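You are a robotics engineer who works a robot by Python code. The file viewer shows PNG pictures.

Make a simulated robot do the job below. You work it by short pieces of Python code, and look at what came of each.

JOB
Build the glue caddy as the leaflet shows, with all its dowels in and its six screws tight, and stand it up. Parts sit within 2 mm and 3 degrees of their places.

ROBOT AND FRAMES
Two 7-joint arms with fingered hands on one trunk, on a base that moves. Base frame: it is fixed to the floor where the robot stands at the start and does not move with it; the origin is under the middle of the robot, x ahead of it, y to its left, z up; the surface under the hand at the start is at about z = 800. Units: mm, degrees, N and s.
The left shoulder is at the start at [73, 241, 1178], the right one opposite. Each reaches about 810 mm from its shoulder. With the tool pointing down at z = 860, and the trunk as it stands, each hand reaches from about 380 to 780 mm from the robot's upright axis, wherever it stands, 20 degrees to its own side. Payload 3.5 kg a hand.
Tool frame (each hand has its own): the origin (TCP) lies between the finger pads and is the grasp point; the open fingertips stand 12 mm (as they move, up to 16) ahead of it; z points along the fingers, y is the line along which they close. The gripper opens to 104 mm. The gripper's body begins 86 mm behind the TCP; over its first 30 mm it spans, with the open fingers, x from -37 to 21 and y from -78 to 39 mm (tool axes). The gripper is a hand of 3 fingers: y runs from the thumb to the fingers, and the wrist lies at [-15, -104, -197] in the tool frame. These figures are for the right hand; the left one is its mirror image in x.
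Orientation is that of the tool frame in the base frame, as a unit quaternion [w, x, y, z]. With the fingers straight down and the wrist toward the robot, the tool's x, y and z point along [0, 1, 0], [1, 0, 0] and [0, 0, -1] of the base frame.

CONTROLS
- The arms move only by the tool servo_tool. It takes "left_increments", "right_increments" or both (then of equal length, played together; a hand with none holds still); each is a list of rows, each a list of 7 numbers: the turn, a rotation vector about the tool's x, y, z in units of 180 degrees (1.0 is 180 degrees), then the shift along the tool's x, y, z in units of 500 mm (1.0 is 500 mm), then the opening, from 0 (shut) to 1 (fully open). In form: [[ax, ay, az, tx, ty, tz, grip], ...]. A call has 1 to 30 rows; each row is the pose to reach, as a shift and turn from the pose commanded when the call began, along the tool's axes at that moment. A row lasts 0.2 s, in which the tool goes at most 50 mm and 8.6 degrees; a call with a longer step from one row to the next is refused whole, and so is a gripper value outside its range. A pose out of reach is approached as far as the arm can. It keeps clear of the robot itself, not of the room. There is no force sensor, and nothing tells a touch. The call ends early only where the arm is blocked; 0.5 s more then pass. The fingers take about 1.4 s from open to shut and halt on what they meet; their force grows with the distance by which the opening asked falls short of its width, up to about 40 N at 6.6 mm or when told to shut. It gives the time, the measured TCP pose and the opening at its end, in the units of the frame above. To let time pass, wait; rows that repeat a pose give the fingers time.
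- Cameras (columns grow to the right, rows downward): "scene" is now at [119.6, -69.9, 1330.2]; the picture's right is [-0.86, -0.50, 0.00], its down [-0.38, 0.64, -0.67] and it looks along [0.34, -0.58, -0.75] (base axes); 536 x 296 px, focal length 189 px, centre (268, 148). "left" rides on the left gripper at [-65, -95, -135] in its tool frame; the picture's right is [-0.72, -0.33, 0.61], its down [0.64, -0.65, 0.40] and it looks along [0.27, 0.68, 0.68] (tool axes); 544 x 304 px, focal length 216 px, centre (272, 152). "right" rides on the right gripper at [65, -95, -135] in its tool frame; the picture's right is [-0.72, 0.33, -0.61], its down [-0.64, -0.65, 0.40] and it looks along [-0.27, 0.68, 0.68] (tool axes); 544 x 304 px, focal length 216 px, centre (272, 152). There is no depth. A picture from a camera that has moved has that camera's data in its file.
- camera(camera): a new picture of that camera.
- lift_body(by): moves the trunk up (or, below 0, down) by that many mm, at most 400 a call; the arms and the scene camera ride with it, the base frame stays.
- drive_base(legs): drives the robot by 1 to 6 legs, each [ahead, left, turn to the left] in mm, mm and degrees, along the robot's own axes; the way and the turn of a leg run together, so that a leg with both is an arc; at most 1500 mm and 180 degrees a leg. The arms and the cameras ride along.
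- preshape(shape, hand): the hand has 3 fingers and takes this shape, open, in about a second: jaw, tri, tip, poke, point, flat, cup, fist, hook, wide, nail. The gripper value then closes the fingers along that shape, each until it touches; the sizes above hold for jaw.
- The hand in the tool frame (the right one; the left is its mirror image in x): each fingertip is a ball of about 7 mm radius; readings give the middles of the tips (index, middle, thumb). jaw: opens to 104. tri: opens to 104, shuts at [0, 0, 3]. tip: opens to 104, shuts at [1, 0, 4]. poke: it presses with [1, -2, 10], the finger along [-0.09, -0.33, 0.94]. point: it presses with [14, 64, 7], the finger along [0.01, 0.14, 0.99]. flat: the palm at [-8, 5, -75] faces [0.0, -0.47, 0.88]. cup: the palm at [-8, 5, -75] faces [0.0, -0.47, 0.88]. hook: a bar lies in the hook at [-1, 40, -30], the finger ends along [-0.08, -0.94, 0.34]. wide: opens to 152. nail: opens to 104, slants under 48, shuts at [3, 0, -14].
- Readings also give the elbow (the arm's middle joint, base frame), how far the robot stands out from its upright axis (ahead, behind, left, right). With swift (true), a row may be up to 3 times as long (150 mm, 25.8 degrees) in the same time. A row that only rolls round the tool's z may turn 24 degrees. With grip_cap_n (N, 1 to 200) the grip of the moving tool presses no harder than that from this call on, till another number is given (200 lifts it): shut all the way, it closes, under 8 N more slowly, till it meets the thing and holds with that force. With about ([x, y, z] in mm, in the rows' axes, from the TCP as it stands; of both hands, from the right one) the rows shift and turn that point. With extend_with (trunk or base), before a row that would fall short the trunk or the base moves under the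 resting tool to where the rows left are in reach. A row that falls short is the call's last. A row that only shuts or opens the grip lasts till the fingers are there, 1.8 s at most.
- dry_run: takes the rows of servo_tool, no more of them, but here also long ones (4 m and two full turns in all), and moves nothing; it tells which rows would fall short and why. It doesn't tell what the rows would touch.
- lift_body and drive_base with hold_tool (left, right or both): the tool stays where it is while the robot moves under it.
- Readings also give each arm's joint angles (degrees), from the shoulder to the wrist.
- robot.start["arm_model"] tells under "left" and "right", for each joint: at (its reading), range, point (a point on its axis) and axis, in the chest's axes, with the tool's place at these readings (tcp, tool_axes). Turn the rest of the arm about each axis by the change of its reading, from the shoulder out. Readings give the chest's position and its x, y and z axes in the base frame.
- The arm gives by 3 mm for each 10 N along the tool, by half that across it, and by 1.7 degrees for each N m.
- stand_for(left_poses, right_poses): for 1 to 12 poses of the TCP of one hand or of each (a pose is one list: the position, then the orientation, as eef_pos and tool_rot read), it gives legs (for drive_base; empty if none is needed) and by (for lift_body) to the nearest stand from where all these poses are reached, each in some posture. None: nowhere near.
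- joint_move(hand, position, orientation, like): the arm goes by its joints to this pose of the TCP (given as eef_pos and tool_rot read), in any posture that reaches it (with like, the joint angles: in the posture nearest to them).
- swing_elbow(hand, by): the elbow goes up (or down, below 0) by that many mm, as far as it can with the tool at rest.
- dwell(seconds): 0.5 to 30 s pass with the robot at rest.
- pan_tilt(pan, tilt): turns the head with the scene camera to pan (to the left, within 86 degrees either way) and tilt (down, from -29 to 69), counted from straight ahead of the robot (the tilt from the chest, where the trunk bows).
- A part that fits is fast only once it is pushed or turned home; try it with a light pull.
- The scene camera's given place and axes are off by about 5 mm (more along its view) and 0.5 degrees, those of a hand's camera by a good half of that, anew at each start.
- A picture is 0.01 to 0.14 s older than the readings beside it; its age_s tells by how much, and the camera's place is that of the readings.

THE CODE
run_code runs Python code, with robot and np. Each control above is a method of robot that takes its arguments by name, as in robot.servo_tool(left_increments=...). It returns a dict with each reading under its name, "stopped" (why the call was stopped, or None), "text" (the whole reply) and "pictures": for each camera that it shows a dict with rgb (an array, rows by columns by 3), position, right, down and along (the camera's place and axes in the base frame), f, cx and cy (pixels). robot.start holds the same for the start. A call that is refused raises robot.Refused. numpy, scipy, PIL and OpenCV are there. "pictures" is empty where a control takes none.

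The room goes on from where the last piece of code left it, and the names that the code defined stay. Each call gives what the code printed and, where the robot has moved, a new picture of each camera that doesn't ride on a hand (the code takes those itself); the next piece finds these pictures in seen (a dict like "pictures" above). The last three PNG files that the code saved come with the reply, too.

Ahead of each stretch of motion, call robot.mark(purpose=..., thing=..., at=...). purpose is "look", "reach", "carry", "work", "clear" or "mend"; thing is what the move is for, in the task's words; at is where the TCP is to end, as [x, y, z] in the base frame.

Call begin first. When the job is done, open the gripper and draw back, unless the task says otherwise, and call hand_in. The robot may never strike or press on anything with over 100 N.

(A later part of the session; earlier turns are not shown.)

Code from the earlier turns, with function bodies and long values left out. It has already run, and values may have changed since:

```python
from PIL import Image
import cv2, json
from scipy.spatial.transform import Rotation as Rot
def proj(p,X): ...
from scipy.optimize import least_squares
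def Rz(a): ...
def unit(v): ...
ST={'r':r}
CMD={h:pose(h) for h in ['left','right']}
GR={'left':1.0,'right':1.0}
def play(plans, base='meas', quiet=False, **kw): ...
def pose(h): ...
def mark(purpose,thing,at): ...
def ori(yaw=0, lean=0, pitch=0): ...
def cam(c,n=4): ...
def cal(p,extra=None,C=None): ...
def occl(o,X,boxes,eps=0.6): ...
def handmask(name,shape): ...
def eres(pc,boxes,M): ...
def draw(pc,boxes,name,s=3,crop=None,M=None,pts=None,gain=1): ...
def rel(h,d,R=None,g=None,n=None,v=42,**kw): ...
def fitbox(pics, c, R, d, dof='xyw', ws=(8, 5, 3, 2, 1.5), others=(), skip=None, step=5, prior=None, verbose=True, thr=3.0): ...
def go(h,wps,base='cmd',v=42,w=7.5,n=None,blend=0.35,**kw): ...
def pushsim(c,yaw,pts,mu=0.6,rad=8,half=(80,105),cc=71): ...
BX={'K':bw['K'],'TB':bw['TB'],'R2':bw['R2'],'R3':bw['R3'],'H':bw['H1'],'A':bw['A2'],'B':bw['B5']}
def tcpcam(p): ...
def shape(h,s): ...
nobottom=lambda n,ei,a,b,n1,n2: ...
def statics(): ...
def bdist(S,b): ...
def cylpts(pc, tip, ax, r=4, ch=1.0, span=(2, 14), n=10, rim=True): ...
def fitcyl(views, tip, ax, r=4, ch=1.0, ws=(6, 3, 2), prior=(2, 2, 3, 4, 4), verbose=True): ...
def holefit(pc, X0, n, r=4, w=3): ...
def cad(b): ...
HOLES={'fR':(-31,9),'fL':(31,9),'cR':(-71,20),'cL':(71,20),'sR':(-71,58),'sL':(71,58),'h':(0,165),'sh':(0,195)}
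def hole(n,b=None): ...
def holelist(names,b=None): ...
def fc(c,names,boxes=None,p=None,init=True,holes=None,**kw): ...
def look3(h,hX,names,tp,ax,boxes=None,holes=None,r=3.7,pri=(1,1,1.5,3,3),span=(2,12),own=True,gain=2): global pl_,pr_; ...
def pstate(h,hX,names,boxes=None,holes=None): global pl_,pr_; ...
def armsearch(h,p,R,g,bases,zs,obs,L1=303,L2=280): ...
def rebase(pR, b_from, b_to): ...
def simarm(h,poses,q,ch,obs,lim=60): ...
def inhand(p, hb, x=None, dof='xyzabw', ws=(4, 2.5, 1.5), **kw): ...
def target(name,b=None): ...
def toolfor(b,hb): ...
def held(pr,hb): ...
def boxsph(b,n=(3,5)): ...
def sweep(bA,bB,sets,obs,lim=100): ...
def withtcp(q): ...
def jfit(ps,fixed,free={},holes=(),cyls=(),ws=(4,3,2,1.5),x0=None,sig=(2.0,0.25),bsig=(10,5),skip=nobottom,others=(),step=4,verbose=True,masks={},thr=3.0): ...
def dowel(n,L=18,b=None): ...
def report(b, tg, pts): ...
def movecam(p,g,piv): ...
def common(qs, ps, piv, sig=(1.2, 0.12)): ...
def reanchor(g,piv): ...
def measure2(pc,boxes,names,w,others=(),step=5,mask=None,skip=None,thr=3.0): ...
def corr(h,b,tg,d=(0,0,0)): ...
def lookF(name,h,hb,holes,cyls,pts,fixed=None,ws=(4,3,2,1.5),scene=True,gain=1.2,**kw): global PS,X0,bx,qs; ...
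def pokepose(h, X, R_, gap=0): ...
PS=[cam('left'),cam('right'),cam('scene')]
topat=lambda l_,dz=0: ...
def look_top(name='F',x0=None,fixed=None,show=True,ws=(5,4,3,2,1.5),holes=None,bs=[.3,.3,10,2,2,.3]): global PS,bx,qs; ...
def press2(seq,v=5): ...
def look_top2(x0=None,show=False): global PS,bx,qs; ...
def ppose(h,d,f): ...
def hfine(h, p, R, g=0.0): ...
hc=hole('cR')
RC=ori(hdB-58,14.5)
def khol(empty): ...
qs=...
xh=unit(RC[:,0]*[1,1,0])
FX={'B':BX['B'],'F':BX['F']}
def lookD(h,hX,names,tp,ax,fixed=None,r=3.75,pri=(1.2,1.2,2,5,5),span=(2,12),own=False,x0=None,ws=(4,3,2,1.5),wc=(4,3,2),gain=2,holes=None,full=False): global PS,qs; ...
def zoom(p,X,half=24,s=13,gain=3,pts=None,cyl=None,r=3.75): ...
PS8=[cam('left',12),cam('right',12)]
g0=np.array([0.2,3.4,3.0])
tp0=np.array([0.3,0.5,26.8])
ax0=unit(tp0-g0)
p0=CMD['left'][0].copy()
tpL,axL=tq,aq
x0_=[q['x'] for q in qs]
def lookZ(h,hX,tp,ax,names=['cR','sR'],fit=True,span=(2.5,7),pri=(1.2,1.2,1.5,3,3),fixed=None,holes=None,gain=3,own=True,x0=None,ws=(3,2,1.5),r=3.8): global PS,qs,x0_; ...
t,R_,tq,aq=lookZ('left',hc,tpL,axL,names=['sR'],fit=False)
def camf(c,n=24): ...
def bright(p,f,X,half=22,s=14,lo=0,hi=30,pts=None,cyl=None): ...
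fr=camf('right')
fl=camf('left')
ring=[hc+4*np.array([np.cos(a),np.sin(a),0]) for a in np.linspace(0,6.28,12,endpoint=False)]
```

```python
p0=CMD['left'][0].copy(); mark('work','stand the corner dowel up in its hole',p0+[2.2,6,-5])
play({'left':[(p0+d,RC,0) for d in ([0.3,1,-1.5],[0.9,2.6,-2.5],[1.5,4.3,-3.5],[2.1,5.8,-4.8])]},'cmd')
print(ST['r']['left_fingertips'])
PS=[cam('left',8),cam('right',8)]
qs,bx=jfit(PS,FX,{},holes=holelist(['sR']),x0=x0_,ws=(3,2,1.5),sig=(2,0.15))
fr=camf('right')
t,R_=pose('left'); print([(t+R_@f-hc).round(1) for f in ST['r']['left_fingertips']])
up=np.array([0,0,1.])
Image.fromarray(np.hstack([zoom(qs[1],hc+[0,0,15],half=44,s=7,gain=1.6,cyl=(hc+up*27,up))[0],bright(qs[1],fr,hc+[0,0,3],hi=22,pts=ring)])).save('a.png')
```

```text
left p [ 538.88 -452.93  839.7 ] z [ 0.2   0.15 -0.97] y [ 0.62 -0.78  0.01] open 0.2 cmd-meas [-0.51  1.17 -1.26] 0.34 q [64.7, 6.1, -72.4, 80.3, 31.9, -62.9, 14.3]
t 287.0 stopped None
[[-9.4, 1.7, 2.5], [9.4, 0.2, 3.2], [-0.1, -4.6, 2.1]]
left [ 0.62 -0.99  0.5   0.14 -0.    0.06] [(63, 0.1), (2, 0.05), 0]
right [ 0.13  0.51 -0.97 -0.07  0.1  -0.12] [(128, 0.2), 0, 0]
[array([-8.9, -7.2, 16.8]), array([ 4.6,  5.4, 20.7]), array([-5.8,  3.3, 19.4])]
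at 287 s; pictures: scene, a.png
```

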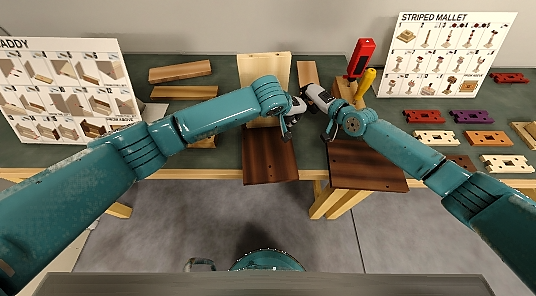

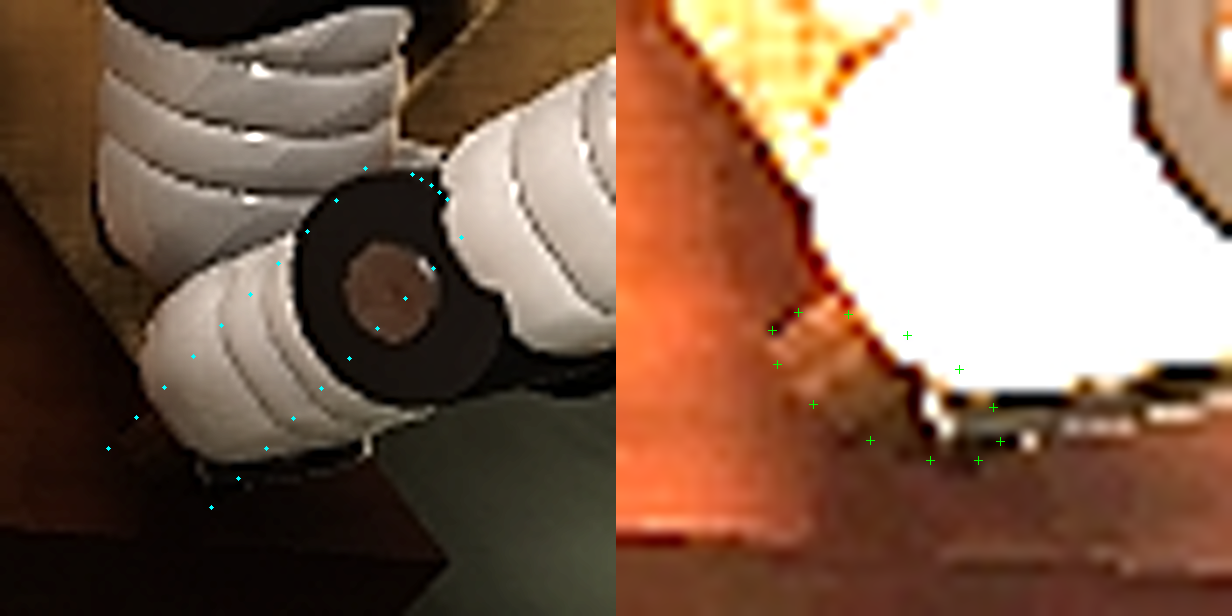

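```python
s=cam('scene',12); sc=cal(s)
tl,Rl=qs[0]['tcp']; print([(tl+Rl@f-hc).round(1) for f in ST['r']['left_fingertips']])
a=zoom(qs[0],hc+[0,0,15],half=30,s=10,gain=1.6,cyl=(hc+up*27,up))[0]
b=zoom(sc,hc+[0,0,15],half=20,s=15,gain=1.6,pts=[hc,hc+up*27])[0]
Image.fromarray(np.hstack([a,b])).save('a.png')
zz=zoom(qs[1],hc+[0,0,25],half=75,s=6,gain=1.5)[0]; Image.fromarray(zz).save('b.png')
```

```text
[array([-9.3, -9.4, 17.5]), array([ 4.2,  3.1, 21.6]), array([-6.2,  1.1, 20.2])]
at 287 s; pictures: a.png, b.png
```

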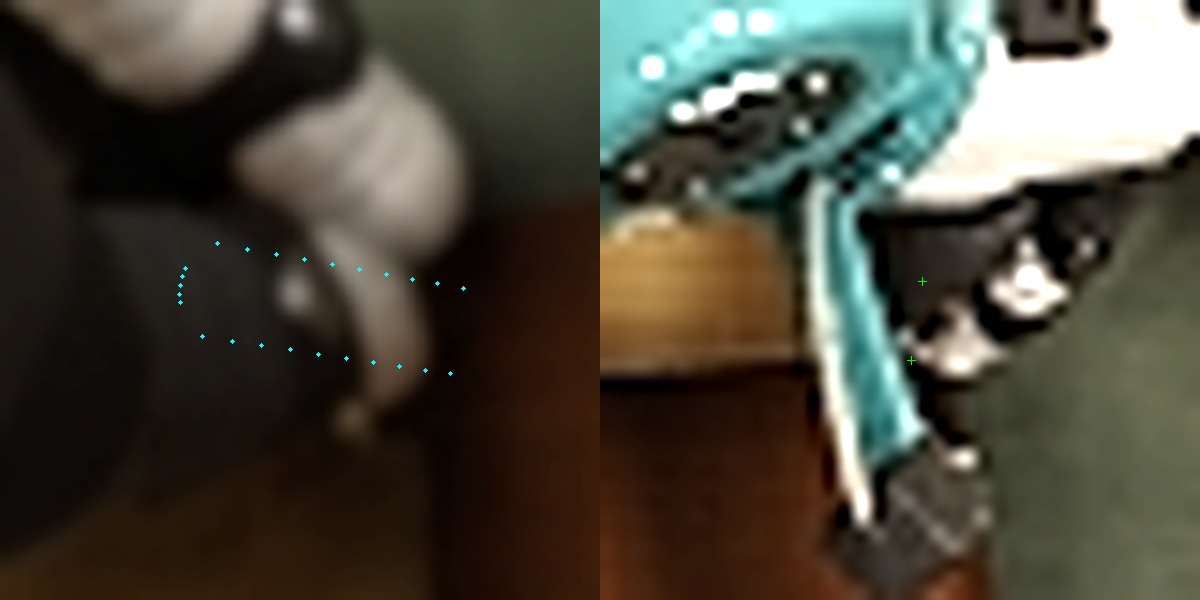

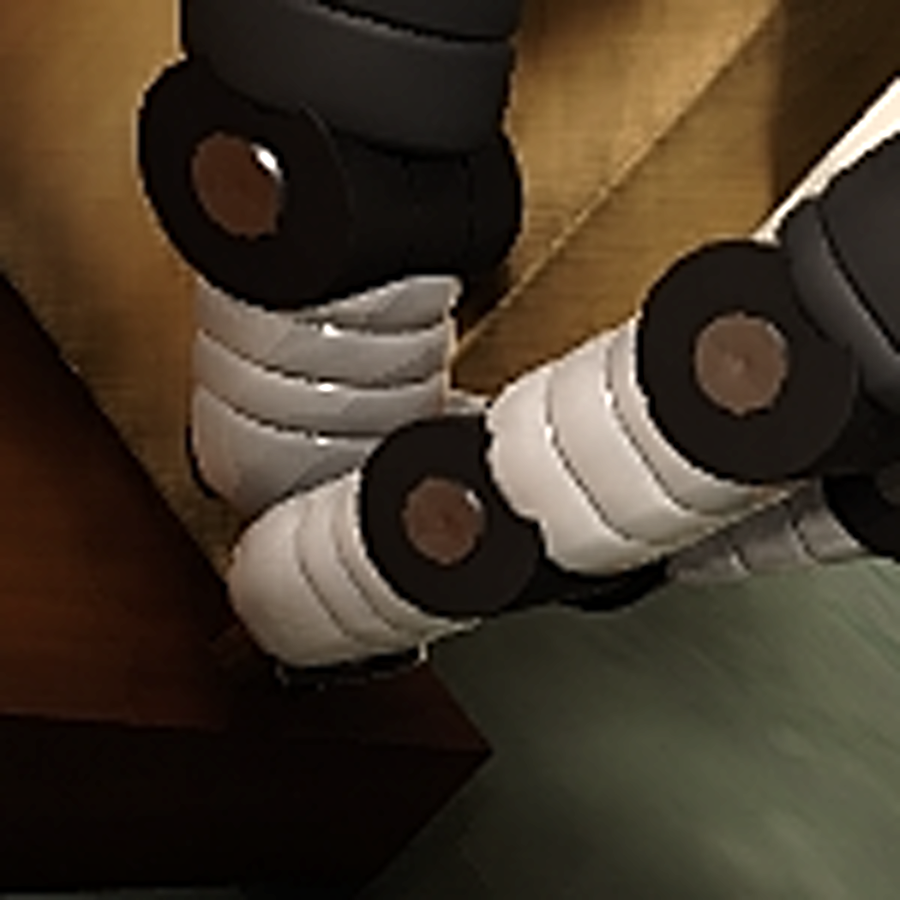

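```python
p0=CMD['left'][0].copy(); a_=np.array([0.0,-0.3,0.954])
mark('mend','free the corner dowel',p0+a_*9)
play({'left':[(p0+[0,-1,0]+a_*k,RC,0) for k in (1.5,4,6.5,9)]},'cmd',grip_cap_n=2)
print(ST['r']['left_fingertips'])
PS=[cam('left',8),cam('right',8)]
qs,bx=jfit(PS,FX,{},holes=holelist(['sR']),x0=x0_,ws=(3,2,1.5),sig=(2,0.15))
fr=camf('right',12)
Image.fromarray(np.hstack([zoom(qs[0],hc+[0,0,10],half=30,s=10,gain=2)[0][:600],zoom(qs[1],hc+[0,0,15],half=50,s=6,gain=2.5)[0],bright(qs[1],fr,hc+[0,0,5],half=30,s=10,hi=40,pts=ring)])).save('a.png')
```

```text
left p [ 537.38 -455.14  848.4 ] z [ 0.2   0.15 -0.97] y [ 0.62 -0.78  0.  ] open 0.2 cmd-meas [ 0.98 -0.32 -1.37] 0.27 q [65.3, 5.7, -72.1, 80.6, 32.2, -64.1, 14.5]
t 288.4 stopped None
[[-8.6, 2.3, 4.5], [8.4, 0.6, 2.8], [-0.1, -4.6, 2.1]]
left [0.88 1.02 0.69 0.19 0.   0.13] [(61, 0.12), (2, 0.03), 0]
right [ 0.12  0.42 -0.79 -0.1   0.07 -0.1 ] [(136, 0.19), 0, 0]
at 288 s; pictures: scene, a.png
```

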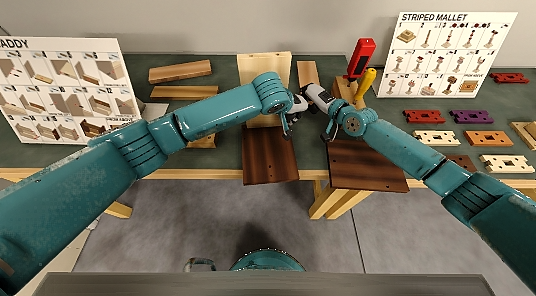

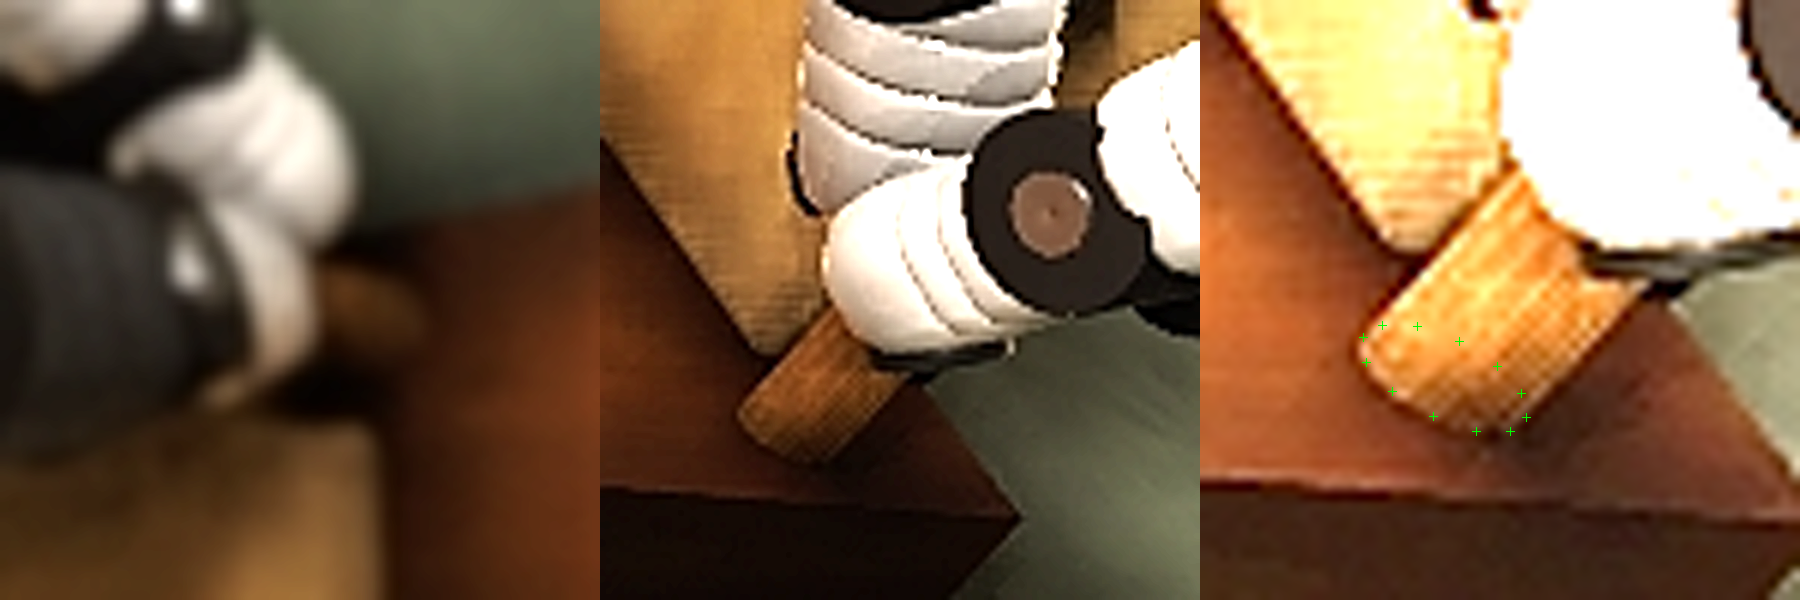

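```python
p0=CMD['left'][0].copy(); mark('clear','corner dowel',p0-xh*14+[0,0,26])
go('left',[(p0+[0,-1,9],RC,0),(p0-xh*14+[0,0,26],RC,0)],v=10)
PS=[cam('left',8),cam('right',8)]
qs,bx=jfit(PS,FX,{},holes=holelist(['sR']),x0=x0_,ws=(3,2,1.5),sig=(2,0.15)); x0_=[q['x'] for q in qs]
I=(np.zeros(3),np.eye(3))
(tq,aq),M=fitcyl([(qs[1],I,(2,24),True),(qs[0],I,(2,22),False)],hc+up*27,up,r=3.8,prior=(2,2,3,5,5),ws=(5,3,2)); print(tq-hc,'foot',tq-aq*(tq[2]-hc[2])/aq[2]-hc)
Image.fromarray(np.hstack([zoom(p,hc+up*13,half=40,s=8,gain=2,cyl=(tq,aq),pts=[hc,hc+up*27])[0] for p in qs])).save('a.png')
```

```text
left p [ 527.4  -463.61  873.2 ] z [ 0.2   0.15 -0.97] y [ 0.62 -0.78  0.  ] open 0.2 cmd-meas [-0.03 -0.51 -0.17] 0.27 q [66.7, 5.1, -71.2, 84.5, 32.5, -68.8, 16.3]
t 289.8 stopped None
left [-0.09  1.15  0.81  0.13  0.    0.09] [(59, 0.09), (2, 0.03), 0]
right [ 0.    0.31 -0.91 -0.04  0.12 -0.21] [(129, 0.22), 0, 0]
cyl tip [ 541.39 -452.95  845.85] axis [-0.02 -0.01  1.  ] sd [0.54 0.5  0.32 1.92 1.95] n [24, 18]
[-0.76 -0.59 27.65] foot [-0.32 -0.41  0.  ]
at 290 s; pictures: scene, a.png
```

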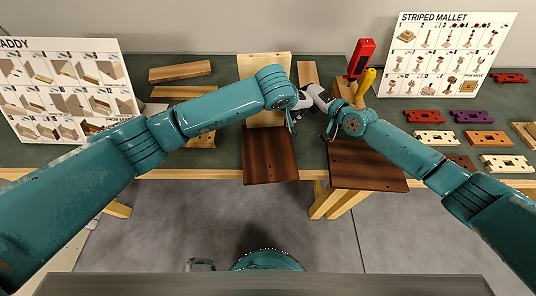

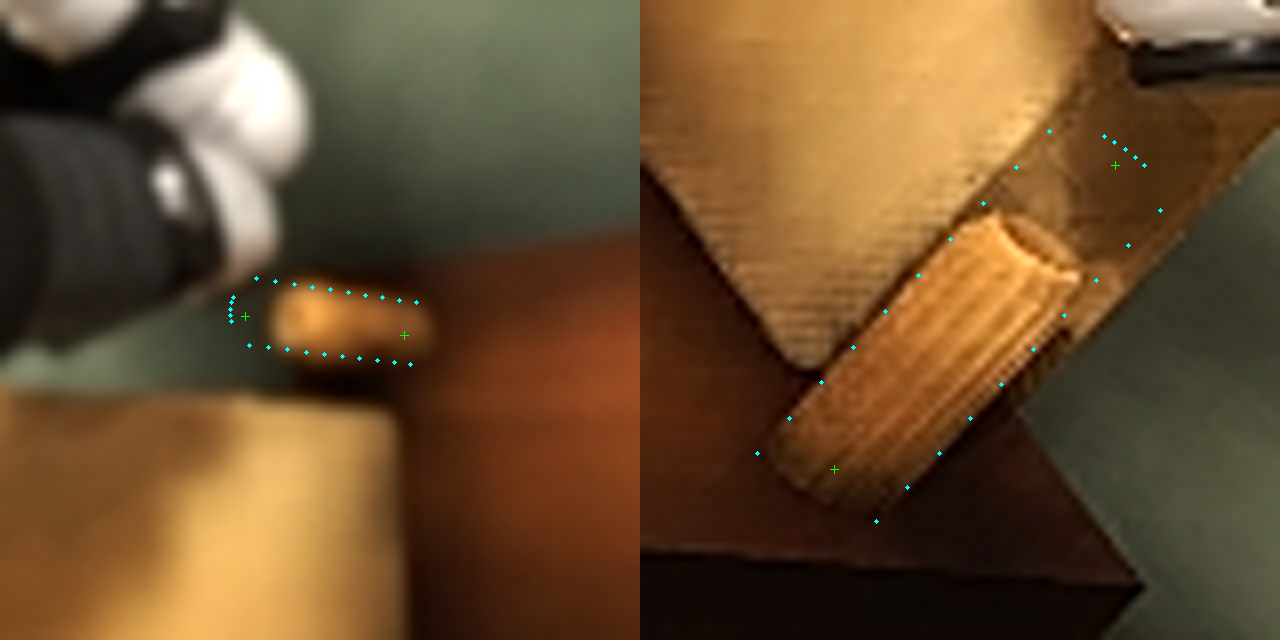

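```python
(tq,aq),M=fitcyl([(qs[1],I,(2,17),True)],hc+up*20,up,r=3.8,prior=(.4,.4,3,2,2),ws=(3,2)); print(tq-hc); ztop=tq[2]-hc[2]
offL=np.array([-0.3,0.0,-0.5])
shape('left','poke'); GR['left']=0
pt=pokepose('left',hc+up*ztop-xh*1.0,RC,4)+offL
print(bdist(hfine('left',pt+[0,0,-8],RC),BX['F'])[20:].min())
mark('reach','top of the corner dowel',pt)
go('left',[(pt-xh*3+[0,0,10],RC,0),(pt,RC,0)],v=8,grip_cap_n=200)
def ballstate(h,hX,names,fixed=None,holes=None,gain=2):
    global qs,PS,x0_
    PS=[cam('left',6),cam('right',6)]; i=0 if h=='left' else 1
    qs,_=jfit(PS,fixed or FX,{},holes=holelist(names) if holes is None else holes,ws=(3,2,1.5),x0=x0_,sig=(2,0.15),verbose=False); x0_=[q['x'] for q in qs]; t,R_=qs[i]['tcp']
    ft=ST['r'][h+'_fingertips'][0]; ball=t+R_@ft; print(ft,'ball-hole',ball-hX,'cmd-true',CMD[h][0]-t,'cmd-meas',CMD[h][0]-pose(h)[0])
    Image.fromarray(np.hstack([zoom(p,hX+up*15,half=40,s=7,gain=gain,pts=[hX,hX+up*18,ball])[0] for p in qs])).save('a.png'); return ball
ball=ballstate('left',hc,['sR'])
```

```text
cyl tip [ 542.04 -452.34  838.14] axis [-0.    0.01  1.  ] sd [0.28 0.33 0.25 1.62 1.44] n [25]
[-0.12  0.03 19.94]
poke 0.2 [[-0.9, 5.4, 4.3], [9.3, -3.8, -41.6], [-11.8, 0.8, -38.0]]
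4.188369609984182
left p [ 543.45 -453.06  851.8 ] z [ 0.2   0.15 -0.97] y [ 0.62 -0.78  0.  ] open 0.2 cmd-meas [-1.02 -0.13 -0.12] 0.27 q [65.6, 5.8, -71.3, 80.2, 32.8, -64.2, 13.4]
t 293.4 stopped None
[-1.9, 0.9, 2.7] ball-hole [ 0.96 -3.43 29.96] cmd-true [-1.04  1.17  0.44] cmd-meas [-1.02 -0.13 -0.12]
at 293 s; pictures: scene, a.png
```

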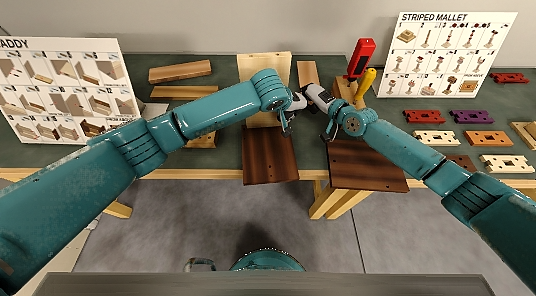

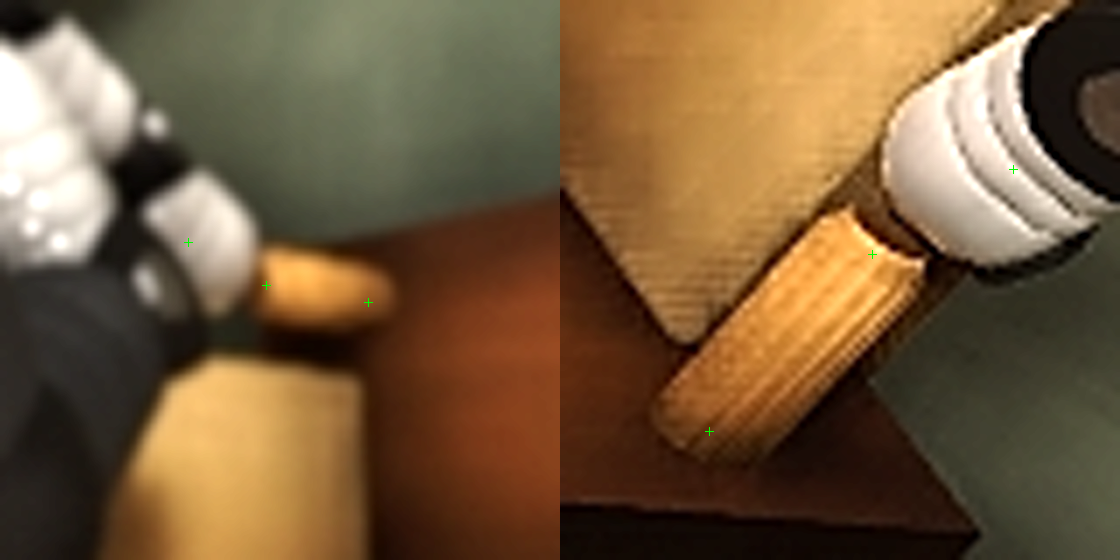

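```python
p0=CMD['left'][0].copy(); mark('work','press the corner dowel home',p0+[0,1,-20])
go('left',[(p0+[0.2,0.8,-2.5],RC,0),(p0+[-0.4,1.3,-10.5],RC,0)],v=3)
ball=ballstate('left',hc,['sR'])
```

```text
left p [ 542.48 -453.34  846.8 ] z [ 0.2   0.15 -0.97] y [ 0.62 -0.78  0.01] open 0.2 cmd-meas [-0.45  1.45 -5.62] 0.54 q [65.0, 5.7, -71.4, 79.6, 32.2, -63.2, 13.3]
t 294.7 stopped None
[-2.3, -1.1, 3.1] ball-hole [-0.36 -2.52 24.99] cmd-true [-1.56  2.93 -5.59] cmd-meas [-0.45  1.45 -5.62]
at 295 s; pictures: scene, a.png
```

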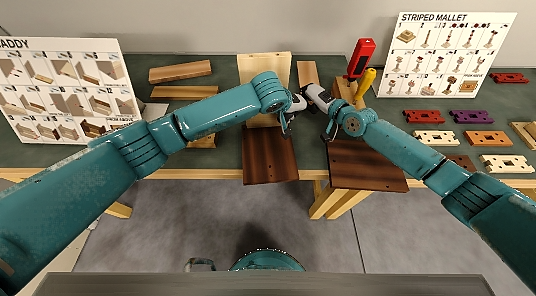

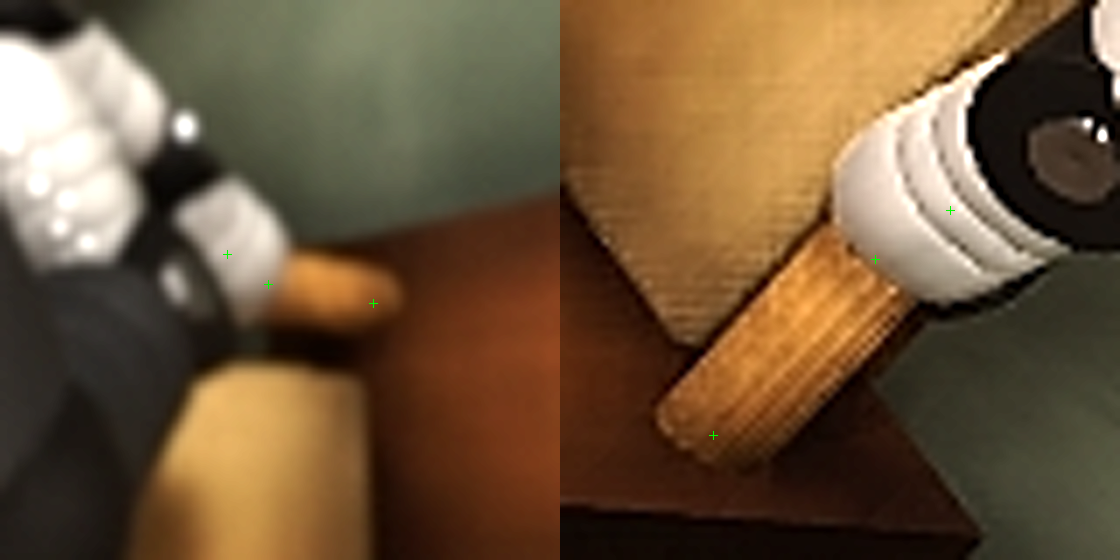

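```python
rel('left',[-1.5,1.5,-15],v=3.5)
ball=ballstate('left',hc,['sR'])
```

```text
left p [ 538.31 -451.22  829.1 ] z [ 0.2   0.15 -0.97] y [ 0.62 -0.79  0.  ] open 0.2 cmd-meas [ 2.22  0.83 -2.92] 0.29 q [63.4, 6.0, -72.0, 79.0, 31.0, -61.6, 13.4]
t 296.4 stopped None
[-2.0, 1.1, 2.2] ball-hole [-2.68 -4.24  6.39] cmd-true [ 0.64  4.48 -1.02] cmd-meas [ 2.22  0.83 -2.92]
at 296 s; pictures: scene, a.png
```

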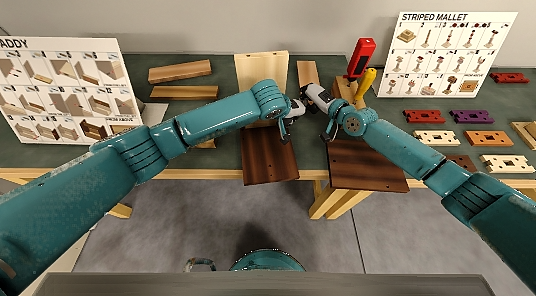

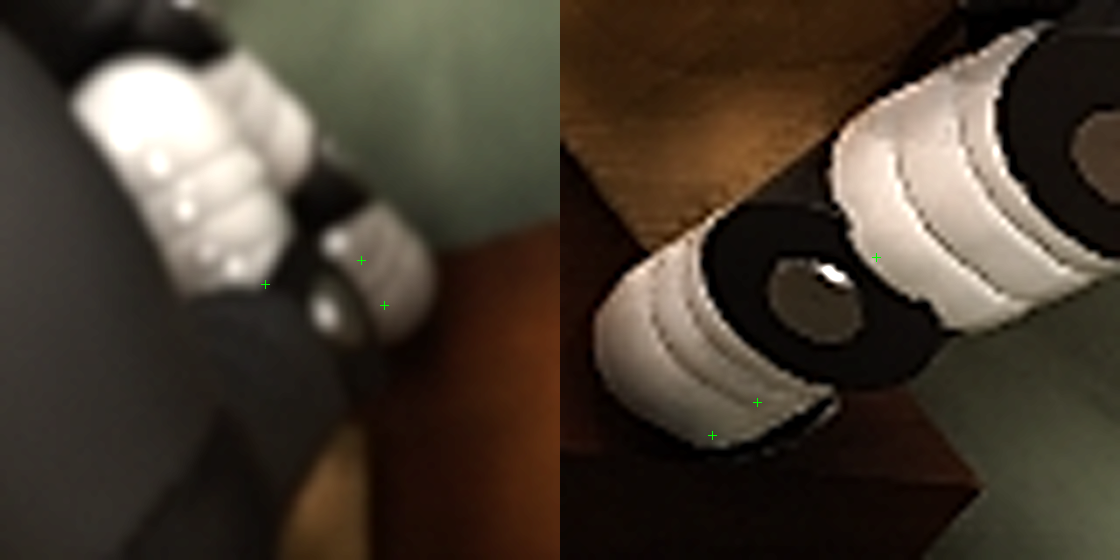

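```python
p0=CMD['left'][0].copy(); mark('mend','lift the finger that slid off the dowel',p0-xh*8+[0,0,34])
go('left',[(p0-xh*2+[0,0,8],RC,0),(p0-xh*8+[0,0,34],RC,0)],v=12)
PS=[cam('left',6),cam('right',6),cam('scene',6)]
qs=[withtcp(cal(p,x)) for p,x in zip(PS,x0_+[np.zeros(6)])]
Image.fromarray(np.vstack([draw(p,FX,None,2,gain=1.5,pts=[hole(n) for n in HOLES]) for p in qs[:2]])).save('a.png')
draw(qs[2],FX,'b.png',5,(200,30,340,200));
```

```text
left p [ 533.47 -455.29  861.  ] z [ 0.2   0.15 -0.97] y [ 0.62 -0.78  0.  ] open 0.2 cmd-meas [ 0.78 -0.05 -0.82] 0.23 q [66.3, 6.1, -71.7, 82.7, 33.0, -66.2, 15.1]
t 297.7 stopped None
at 298 s; pictures: scene, a.png, b.png
```

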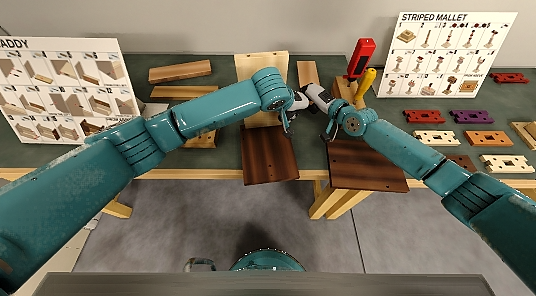

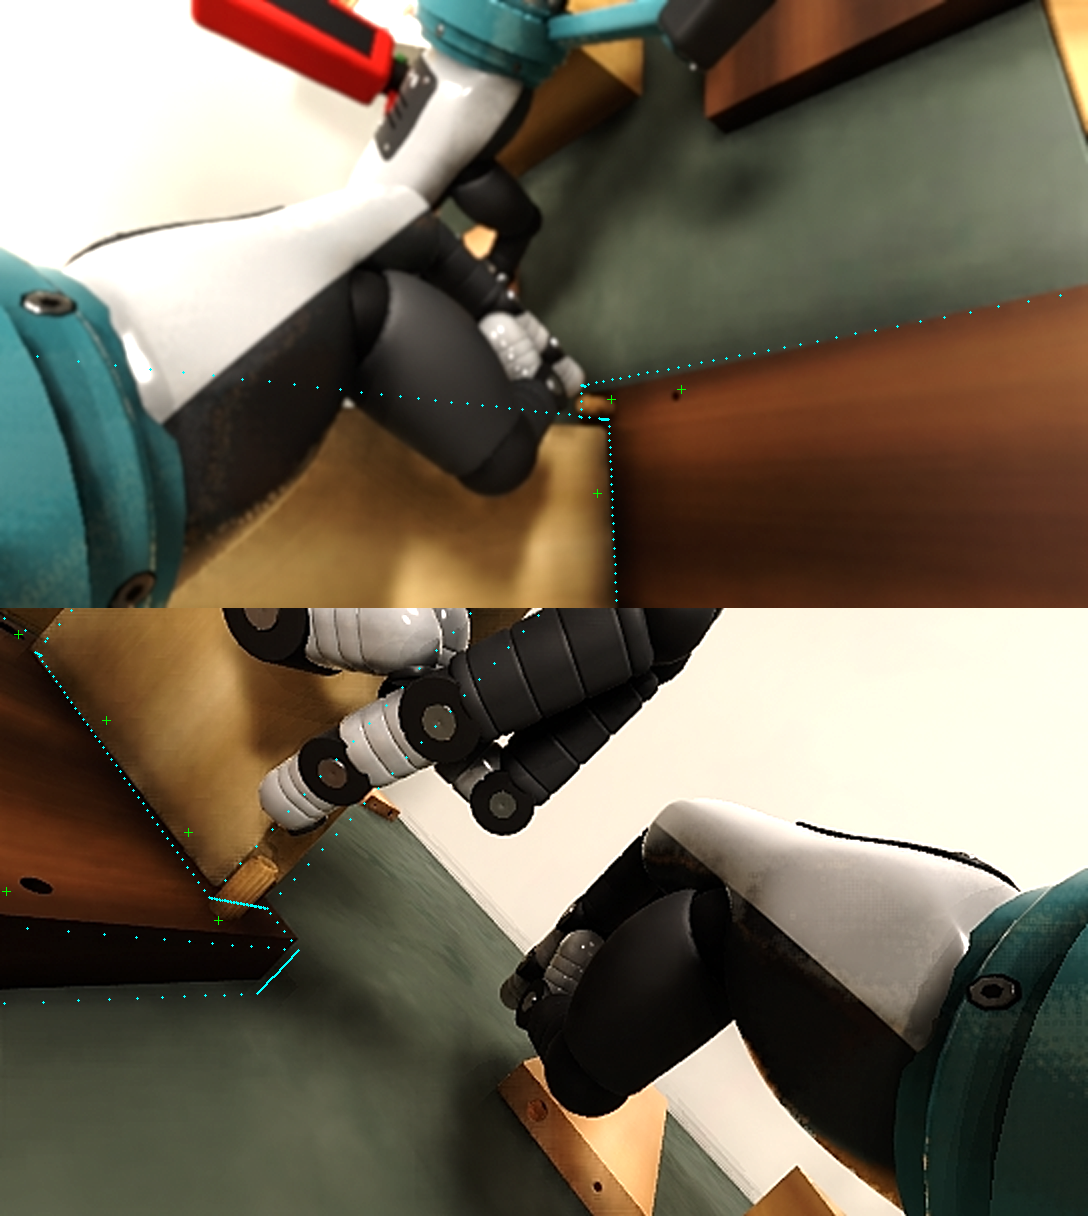

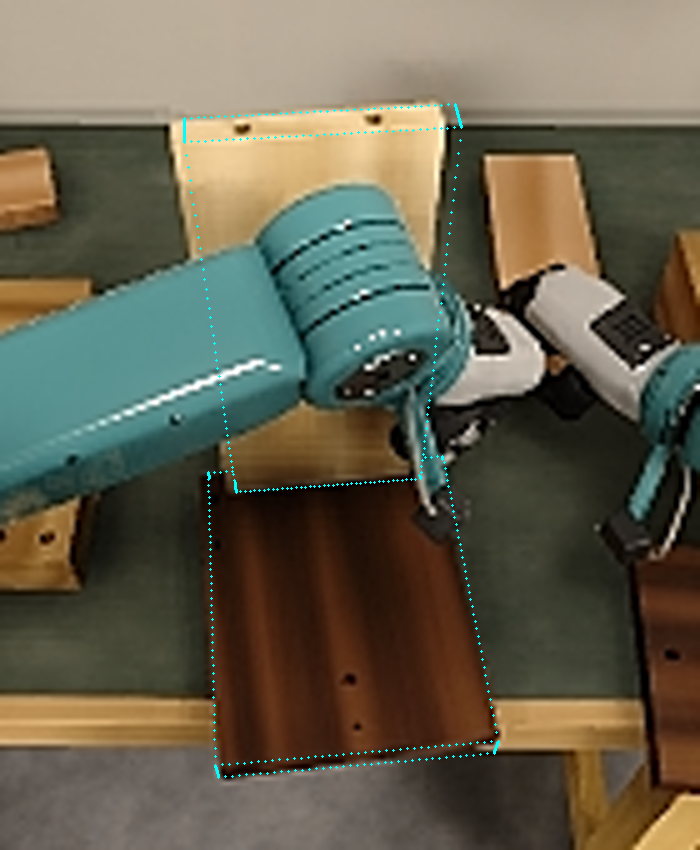

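```python
ASM=['B','F']
def moveasm(g,piv,names=None):
    R_=Rz(g[2])
    for k in names or ASM: b=BX[k]; BX[k]=(piv+R_@(b[0]-piv)+[g[0],g[1],0],R_@b[1],b[2])
def gfit(ps,x0,hn,ws=(10,7,5,3,2,1.5),names=None,cyl=(),sig=(1.0,0.1),gs=(10,10,3),verbose=True,others=()):
    # planar pose of the whole assembly, cameras held near x0
    names=names or ASM; tot=np.zeros(3)
    for w in ws:
        piv=BX[names[0]][0]*[1,1,0]; bx={k:BX[k] for k in names}; qs=[cal(p,x) for p,x in zip(ps,x0)]; sc=max(w/5,0.35); D=[]
        for q in qs:
            hm=handmask(q['name'],q['rgb'].shape); M=measure2(q,bx,names,min(w,4) if q['name']=='scene' else w,others,step=4,skip=nobottom,mask=hm); HP=[]
            if w<=3 and q['name']!='scene':
                for X,n,r in (holelist(hn) if hn and isinstance(hn[0],str) else []):
                    uv=proj(q,X)
                    if (X-q['position'])@q['along']>20 and 8<uv[0]<536 and 8<uv[1]<296 and not hm[int(uv[1]),int(uv[0])] and not occl(q['position'],np.array([X+n*0.8]),list(bx.values()))[0]:
                        Y,rr,nn=holefit(q,X,n,r)
                        if nn>=18 and abs(rr-r)<0.9: HP.append((X,proj(q,Y)))
            D.append((M,HP))
        rob=lambda e,s,k:np.sign(e)*np.sqrt(np.log1p((e/s)**2))*s/k
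        def f(y):
            R_=Rz(y[2]); mv=lambda X:piv+R_@(X-piv)+[y[0],y[1],0]; b2={k:(mv(b[0]),R_@b[1],b[2]) for k,b in bx.items()}; o=[y[:3]/gs]
            for i,(p,(M,HP)) in enumerate(zip(ps,D)):
                dx=y[3+6*i:9+6*i]*(w<=3); q=cal(p,x0[i]+dx); o+=[rob(eres(q,b2,M),sc,0.6),y[3+6*i:9+6*i]/np.repeat(sig,3)]+[rob(proj(q,mv(X))-uv,0.8,0.2) for X,uv in HP]
            return np.concatenate(o)
        s=least_squares(f,np.zeros(3+6*len(ps)),max_nfev=10); moveasm(s.x[:3],piv,names); tot+=s.x[:3]
    if verbose: print('assembly moved',tot,'now',BX[names[0]][0],np.degrees(Rot.from_matrix(BX[names[0]][1]).as_rotvec()).round(1))
    return [x+s.x[3+6*i:9+6*i] for i,x in enumerate(x0)]
moveasm([3,4,0],BX['B'][0]*[1,1,0])
xx=gfit(PS,x0_+[np.zeros(6)],['sR'])
FX={k:BX[k] for k in ASM}; hc=hole('cR')
qs,_=jfit(PS[:2],FX,{},holes=holelist(['sR']),ws=(3,2,1.5),x0=xx[:2],sig=(2,0.15)); x0_=[q['x'] for q in qs]
(tq,aq),M=fitcyl([(qs[1],I,(2,15),True)],hc+up*19,up,r=3.8,prior=(.4,.4,3,2,2),ws=(3,2)); print(tq-hc)
Image.fromarray(np.hstack([zoom(p,hc+up*10,half=40,s=8,gain=2,cyl=(tq,aq),pts=[hc,hc+up*18])[0] for p in qs])).save('b.png')
Image.fromarray(np.vstack([draw(p,FX,None,2,gain=1.5,pts=[hole(n) for n in HOLES]) for p in qs[:2]])).save('a.png')
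```

```text
assembly moved [-1.66 -1.97  2.24] now [ 451.32 -388.94  809.2 ] [  0.    0.  -81.6]
left [ 0.39 -1.44  0.84  0.1  -0.    0.02] [(60, 0.07), (2, 0.04), 0]
right [ 0.43  0.86 -0.79 -0.1  -0.03 -0.08] [(128, 0.22), (2, 0.07), 0]
cyl tip [ 545.73 -446.69  836.02] axis [0.01 0.   1.  ] sd [0.28 0.32 0.25 1.65 1.46] n [25]
[-0.1   0.   17.82]
at 298 s; pictures: b.png, a.png
```

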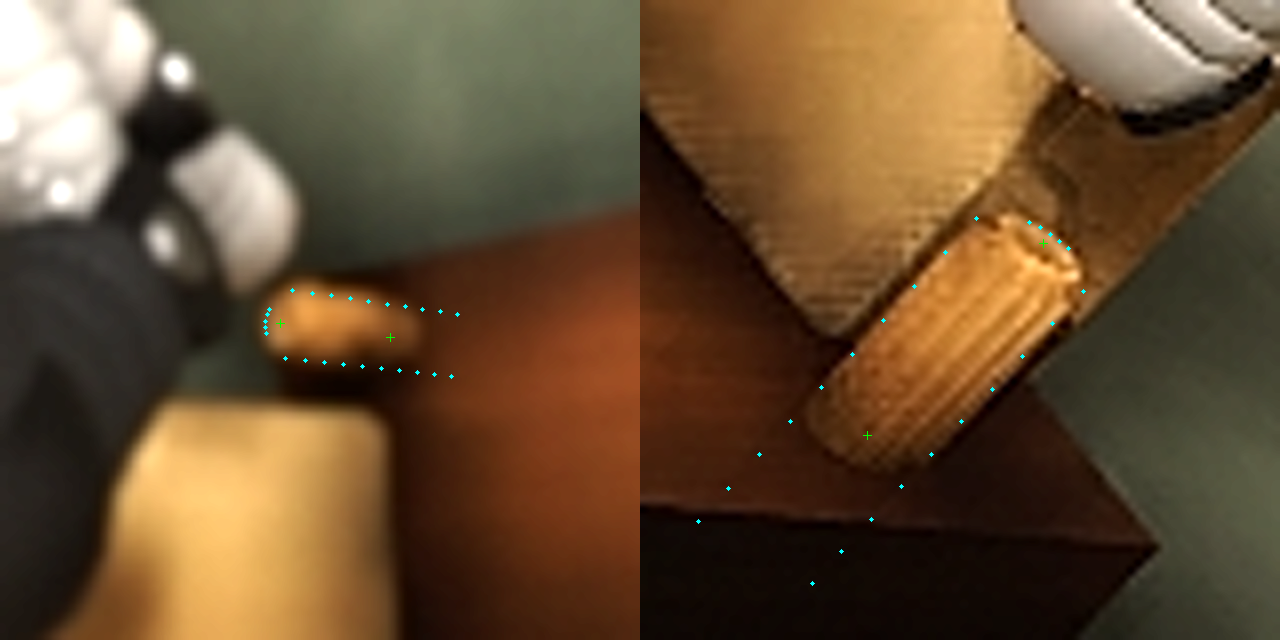

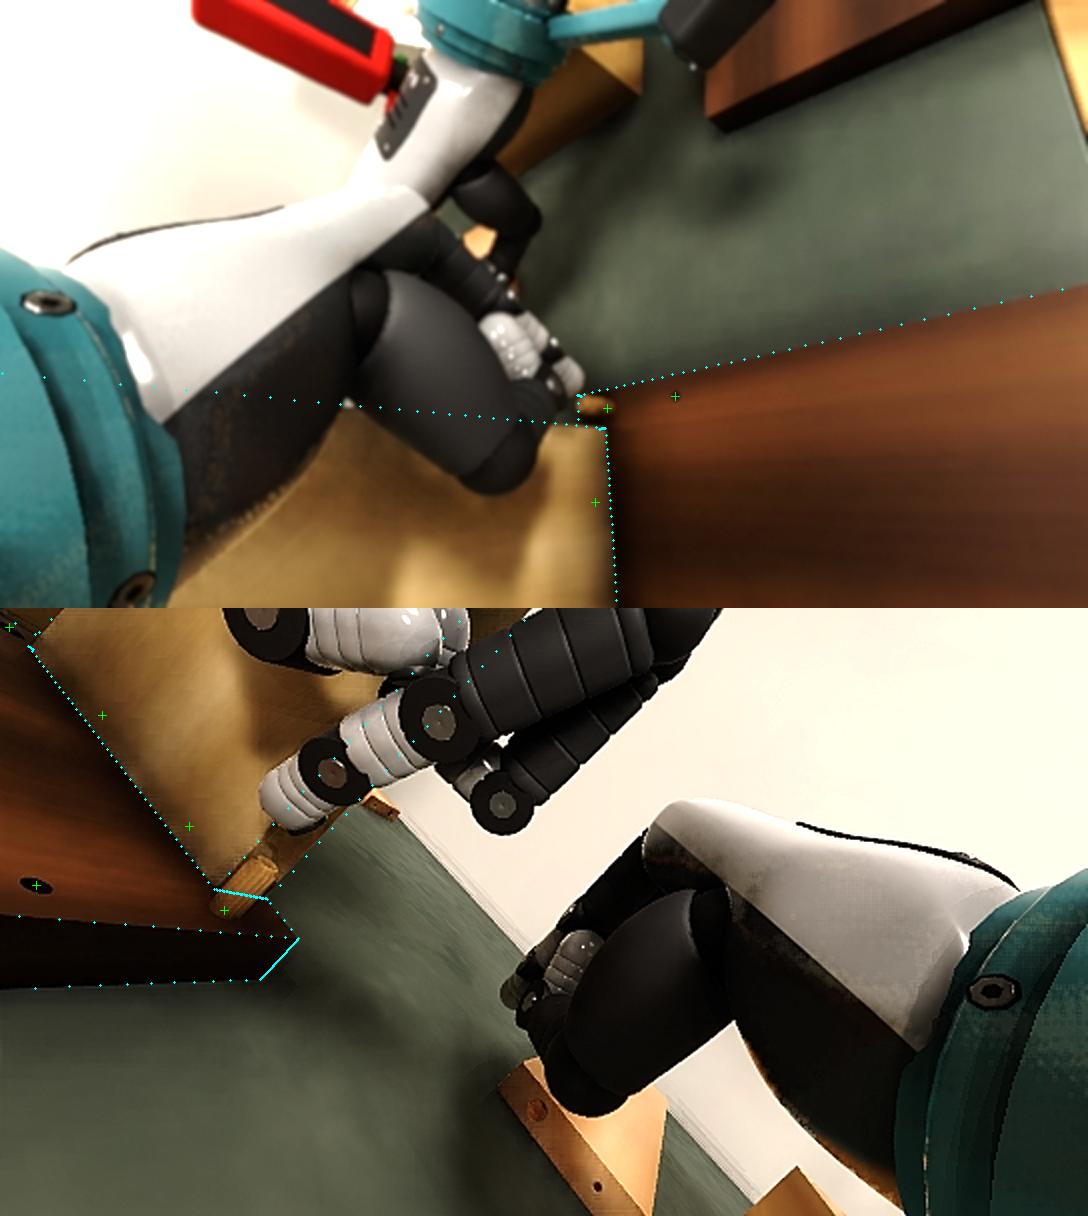

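```python
fr=camf('right',16)
O_,A_=cad(BX['B']); ln=[O_+A_@[l_,18,0] for l_ in np.arange(-60,61,10)]; ln2=[O_+A_@[-62,z,0] for z in (2,6,10,14)]
Image.fromarray(np.hstack([bright(qs[1],fr,O_+A_@[-45,18,0],half=40,s=9,hi=90,pts=ln+ln2),bright(qs[1],fr,O_+A_@[20,18,0],half=40,s=9,hi=90,pts=ln)])).save('a.png')
```

```text
at 298 s; pictures: a.png
```

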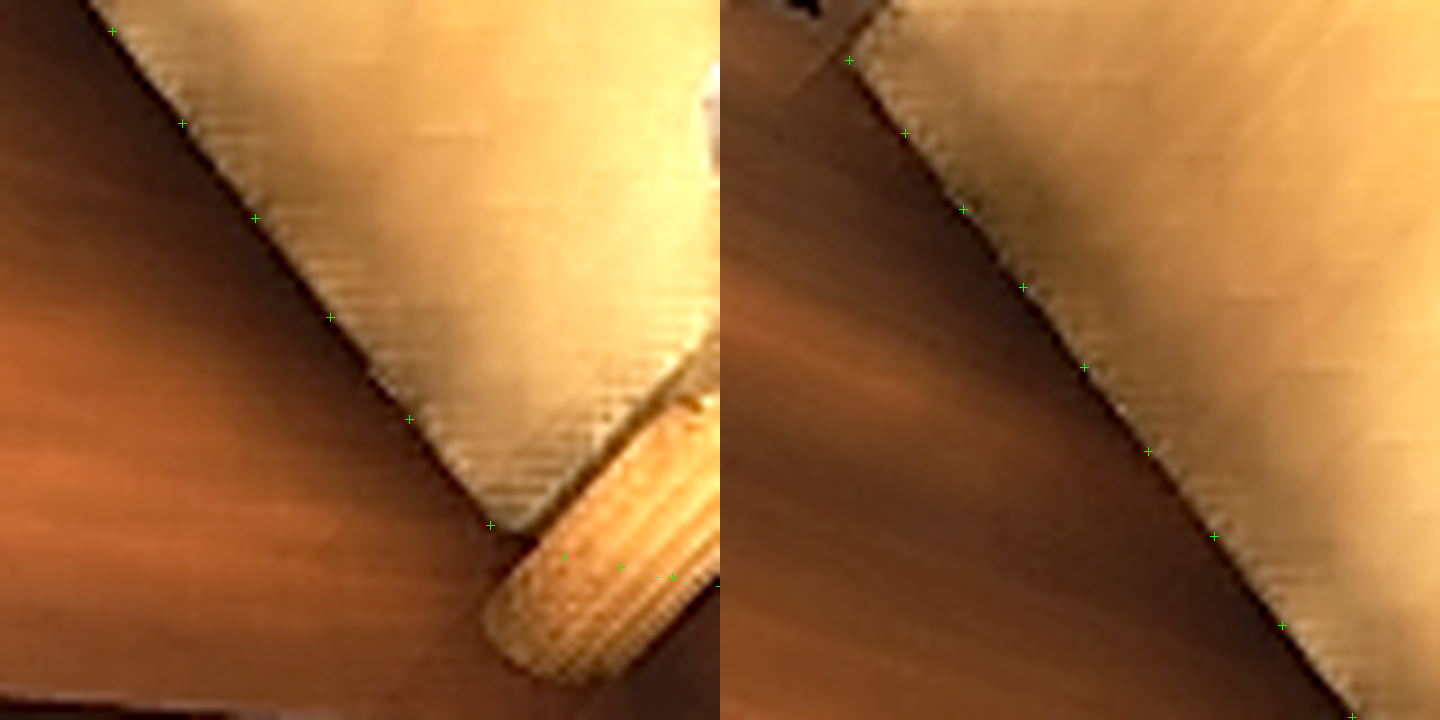

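```python
# undo the share of the re-anchoring that the block's refit did not bear out
print({k:BX[k][0].round(0).tolist() for k in BX})
obsR={k:v for k,v in statics().items()}; obsR.update({k:BX[k] for k in ('A','B','F')})
cR3=BX['R3'][0]
for lean in (-12,0,12):
    R_=ori(90,lean); p=cR3+[0,0,3]
    o=armsearch('right',p,R_,0.9,[(u,v,hd) for u in (100,135) for v in range(-600,-149,50) for hd in (0,15,30)],(1036,1110,1190),obsR)
    print(lean,(p+R_@[-15,-104,-197]).round(0),o[:2],[x for x in o if x[7]==1190][:1])
for dv in (60,100):
  for yw in (90,70,50):
    R_=ori(yw,-12); p=cR3+[0,dv,3]
    o=armsearch('right',p,R_,0.9,[(u,v,hd) for u in (100,135) for v in range(-500,-149,50) for hd in (0,15)],(1190,),obsR); print(dv,yw,(p+R_@[-15,-104,-197]).round(0),o[:2])
```

```text
{'K': [525.0, -166.0, 818.0], 'TB': [639.0, -675.0, 835.0], 'R2': [845.0, -21.0, 809.0], 'R3': [784.0, -557.0, 809.0], 'H': [712.0, -72.0, 809.0], 'A': [406.0, -682.0, 809.0], 'B': [451.0, -389.0, 809.0], 'F': [546.0, -375.0, 943.0]}
-12 [ 758. -661. 1008.] [(-38, 'leaf2', 100, 494, 100, -600, 15, 1036), (-38, 'red', 100, 532, 100, -600, 15, 1110)] [(-38, 'red', 100, 523, 100, -600, 30, 1190)]
0 [ 799. -661. 1009.] [(-12, 'red', 0, 566, 100, -200, 30, 1036), (-13, 'red', 0, 558, 135, -200, 30, 1110)] [(-20, 'leaf2', 100, 528, 135, -600, 30, 1190)]
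12 [ 839. -661. 1002.] [(-4, 'red', 0, 545, 135, -250, 30, 1036), (-8, 'red', 0, 569, 135, -250, 30, 1110)] [(-24, 'red', 100, 568, 135, -600, 30, 1190)]
60 90 [ 758. -601. 1008.] [(7, 'red', 0, 558, 135, -200, 15, 1190), (3, 'red', 0, 543, 135, -250, 15, 1190)]
60 70 [ 724. -585. 1008.] [(4, 'red', 0, 527, 100, -350, 15, 1190), (4, 'red', 0, 531, 100, -300, 15, 1190)]
60 50 [ 697. -559. 1008.] [(27, 'red', 0, 505, 100, -400, 15, 1190), (27, 'red', 0, 559, 100, -350, 0, 1190)]
100 90 [ 758. -561. 1008.] [(36, 'red', 25, 545, 135, -200, 15, 1190), (35, 'red', 0, 528, 135, -300, 15, 1190)]
100 70 [ 724. -545. 1008.] [(42, 'red', 0, 527, 100, -350, 15, 1190), (42, 'F', 0, 527, 100, -300, 15, 1190)]
100 50 [ 697. -519. 1008.] [(57, 'yellow', 75, 559, 100, -250, 0, 1190), (56, 'yellow', 0, 510, 100, -400, 15, 1190)]
at 298 s; pictures: none, as the robot has not moved
```

```python
s=PS[2]; sc=cal(s)
b,_=fitbox([sc,qs[1]],*BX['R3'],dof='xyw',ws=(4,3,2),skip=nobottom,others=[BX['F']]); print(b[0]-BX['R3'][0]); BX['R3']=b
for k in ('TB','A','R2','H','K'):
    b,_=fitbox([sc],*BX[k],dof='xyw',ws=(3,2,1.5),skip=nobottom,others=[BX['F']],verbose=False); print(k,(b[0]-BX[k][0]).round(1))
```

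```text
fit [ 782.56 -550.78  809.2 ] turn [ 0.    0.   90.44] dx [-1.23  5.9   0.69] sd [0.65 0.39 0.3 ] n [25, 22] med [0.19, 0.05]
[-1.23  5.9   0.  ]
TB [-3.   5.2  0. ]
A [-5.1  2.6  0. ]
R2 [-8.4  5.4  0. ]
H [-7.3  4.6  0. ]
K [-5.4  3.3  0. ]
at 298 s; pictures: none, as the robot has not moved
```

```python
for k,(c,yw) in {'TB':((640.8,-670.6),90.5),'R2':((838.8,-13.9),16.2),'R3':((783.8,-550.7),90.4),'H':((706.9,-66.8),1.8),'A':((407.6,-680.2),-2.9),'K':((524.3,-164.7),0.9)}.items():
    BX[k]=(np.array([*c,BX[k][0][2]]),Rz(yw),BX[k][2])
for u0,du,L in ((765,0,120),(755,0,125),(745,0,130),(755,-15,130)):
    for mu in (0.4,1.0):
        o=pushsim(BX['R3'][0],90.4,[(u0,-602),(u0+du,-602+L)],mu=mu,rad=7,half=(40,125),cc=69); print(u0,du,L,mu,o[-1][0].round(0),round(o[-1][1]))
def target(name,b=None):
    O_,A_=cad(b or BX['B']); l_,Z_,X_=A_.T
    if name=='F': return O_+A_@[0,9,125],np.array([-l_,X_,Z_]).T,(124,250,18)
    # rails and handle: box x points to the dowel-hole side, y along the length (up), z = x cross y
    if name in('R3','R2'): return O_+A_@[-71 if name=='R3' else 71,40,125],np.array([-Z_,X_,-l_]).T,(80,250,18)
print(np.linalg.det(target('R3')[1]),BX['R3'][1].round(2))
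```

```text
765 0 120 0.4 [ 799. -446.] 66
765 0 120 1.0 [ 799. -446.] 66
755 0 125 0.4 [ 803. -453.] 55
755 0 125 1.0 [ 802. -453.] 55
745 0 130 0.4 [ 805. -463.] 47
745 0 130 1.0 [ 802. -462.] 46
755 -15 130 0.4 [ 795. -456.] 50
755 -15 130 1.0 [ 790. -453.] 48
1.0000000000000002 [[-0.01 -1.    0.  ]
 [ 1.   -0.01  0.  ]
 [ 0.    0.    1.  ]]
at 298 s; pictures: none, as the robot has not moved
```

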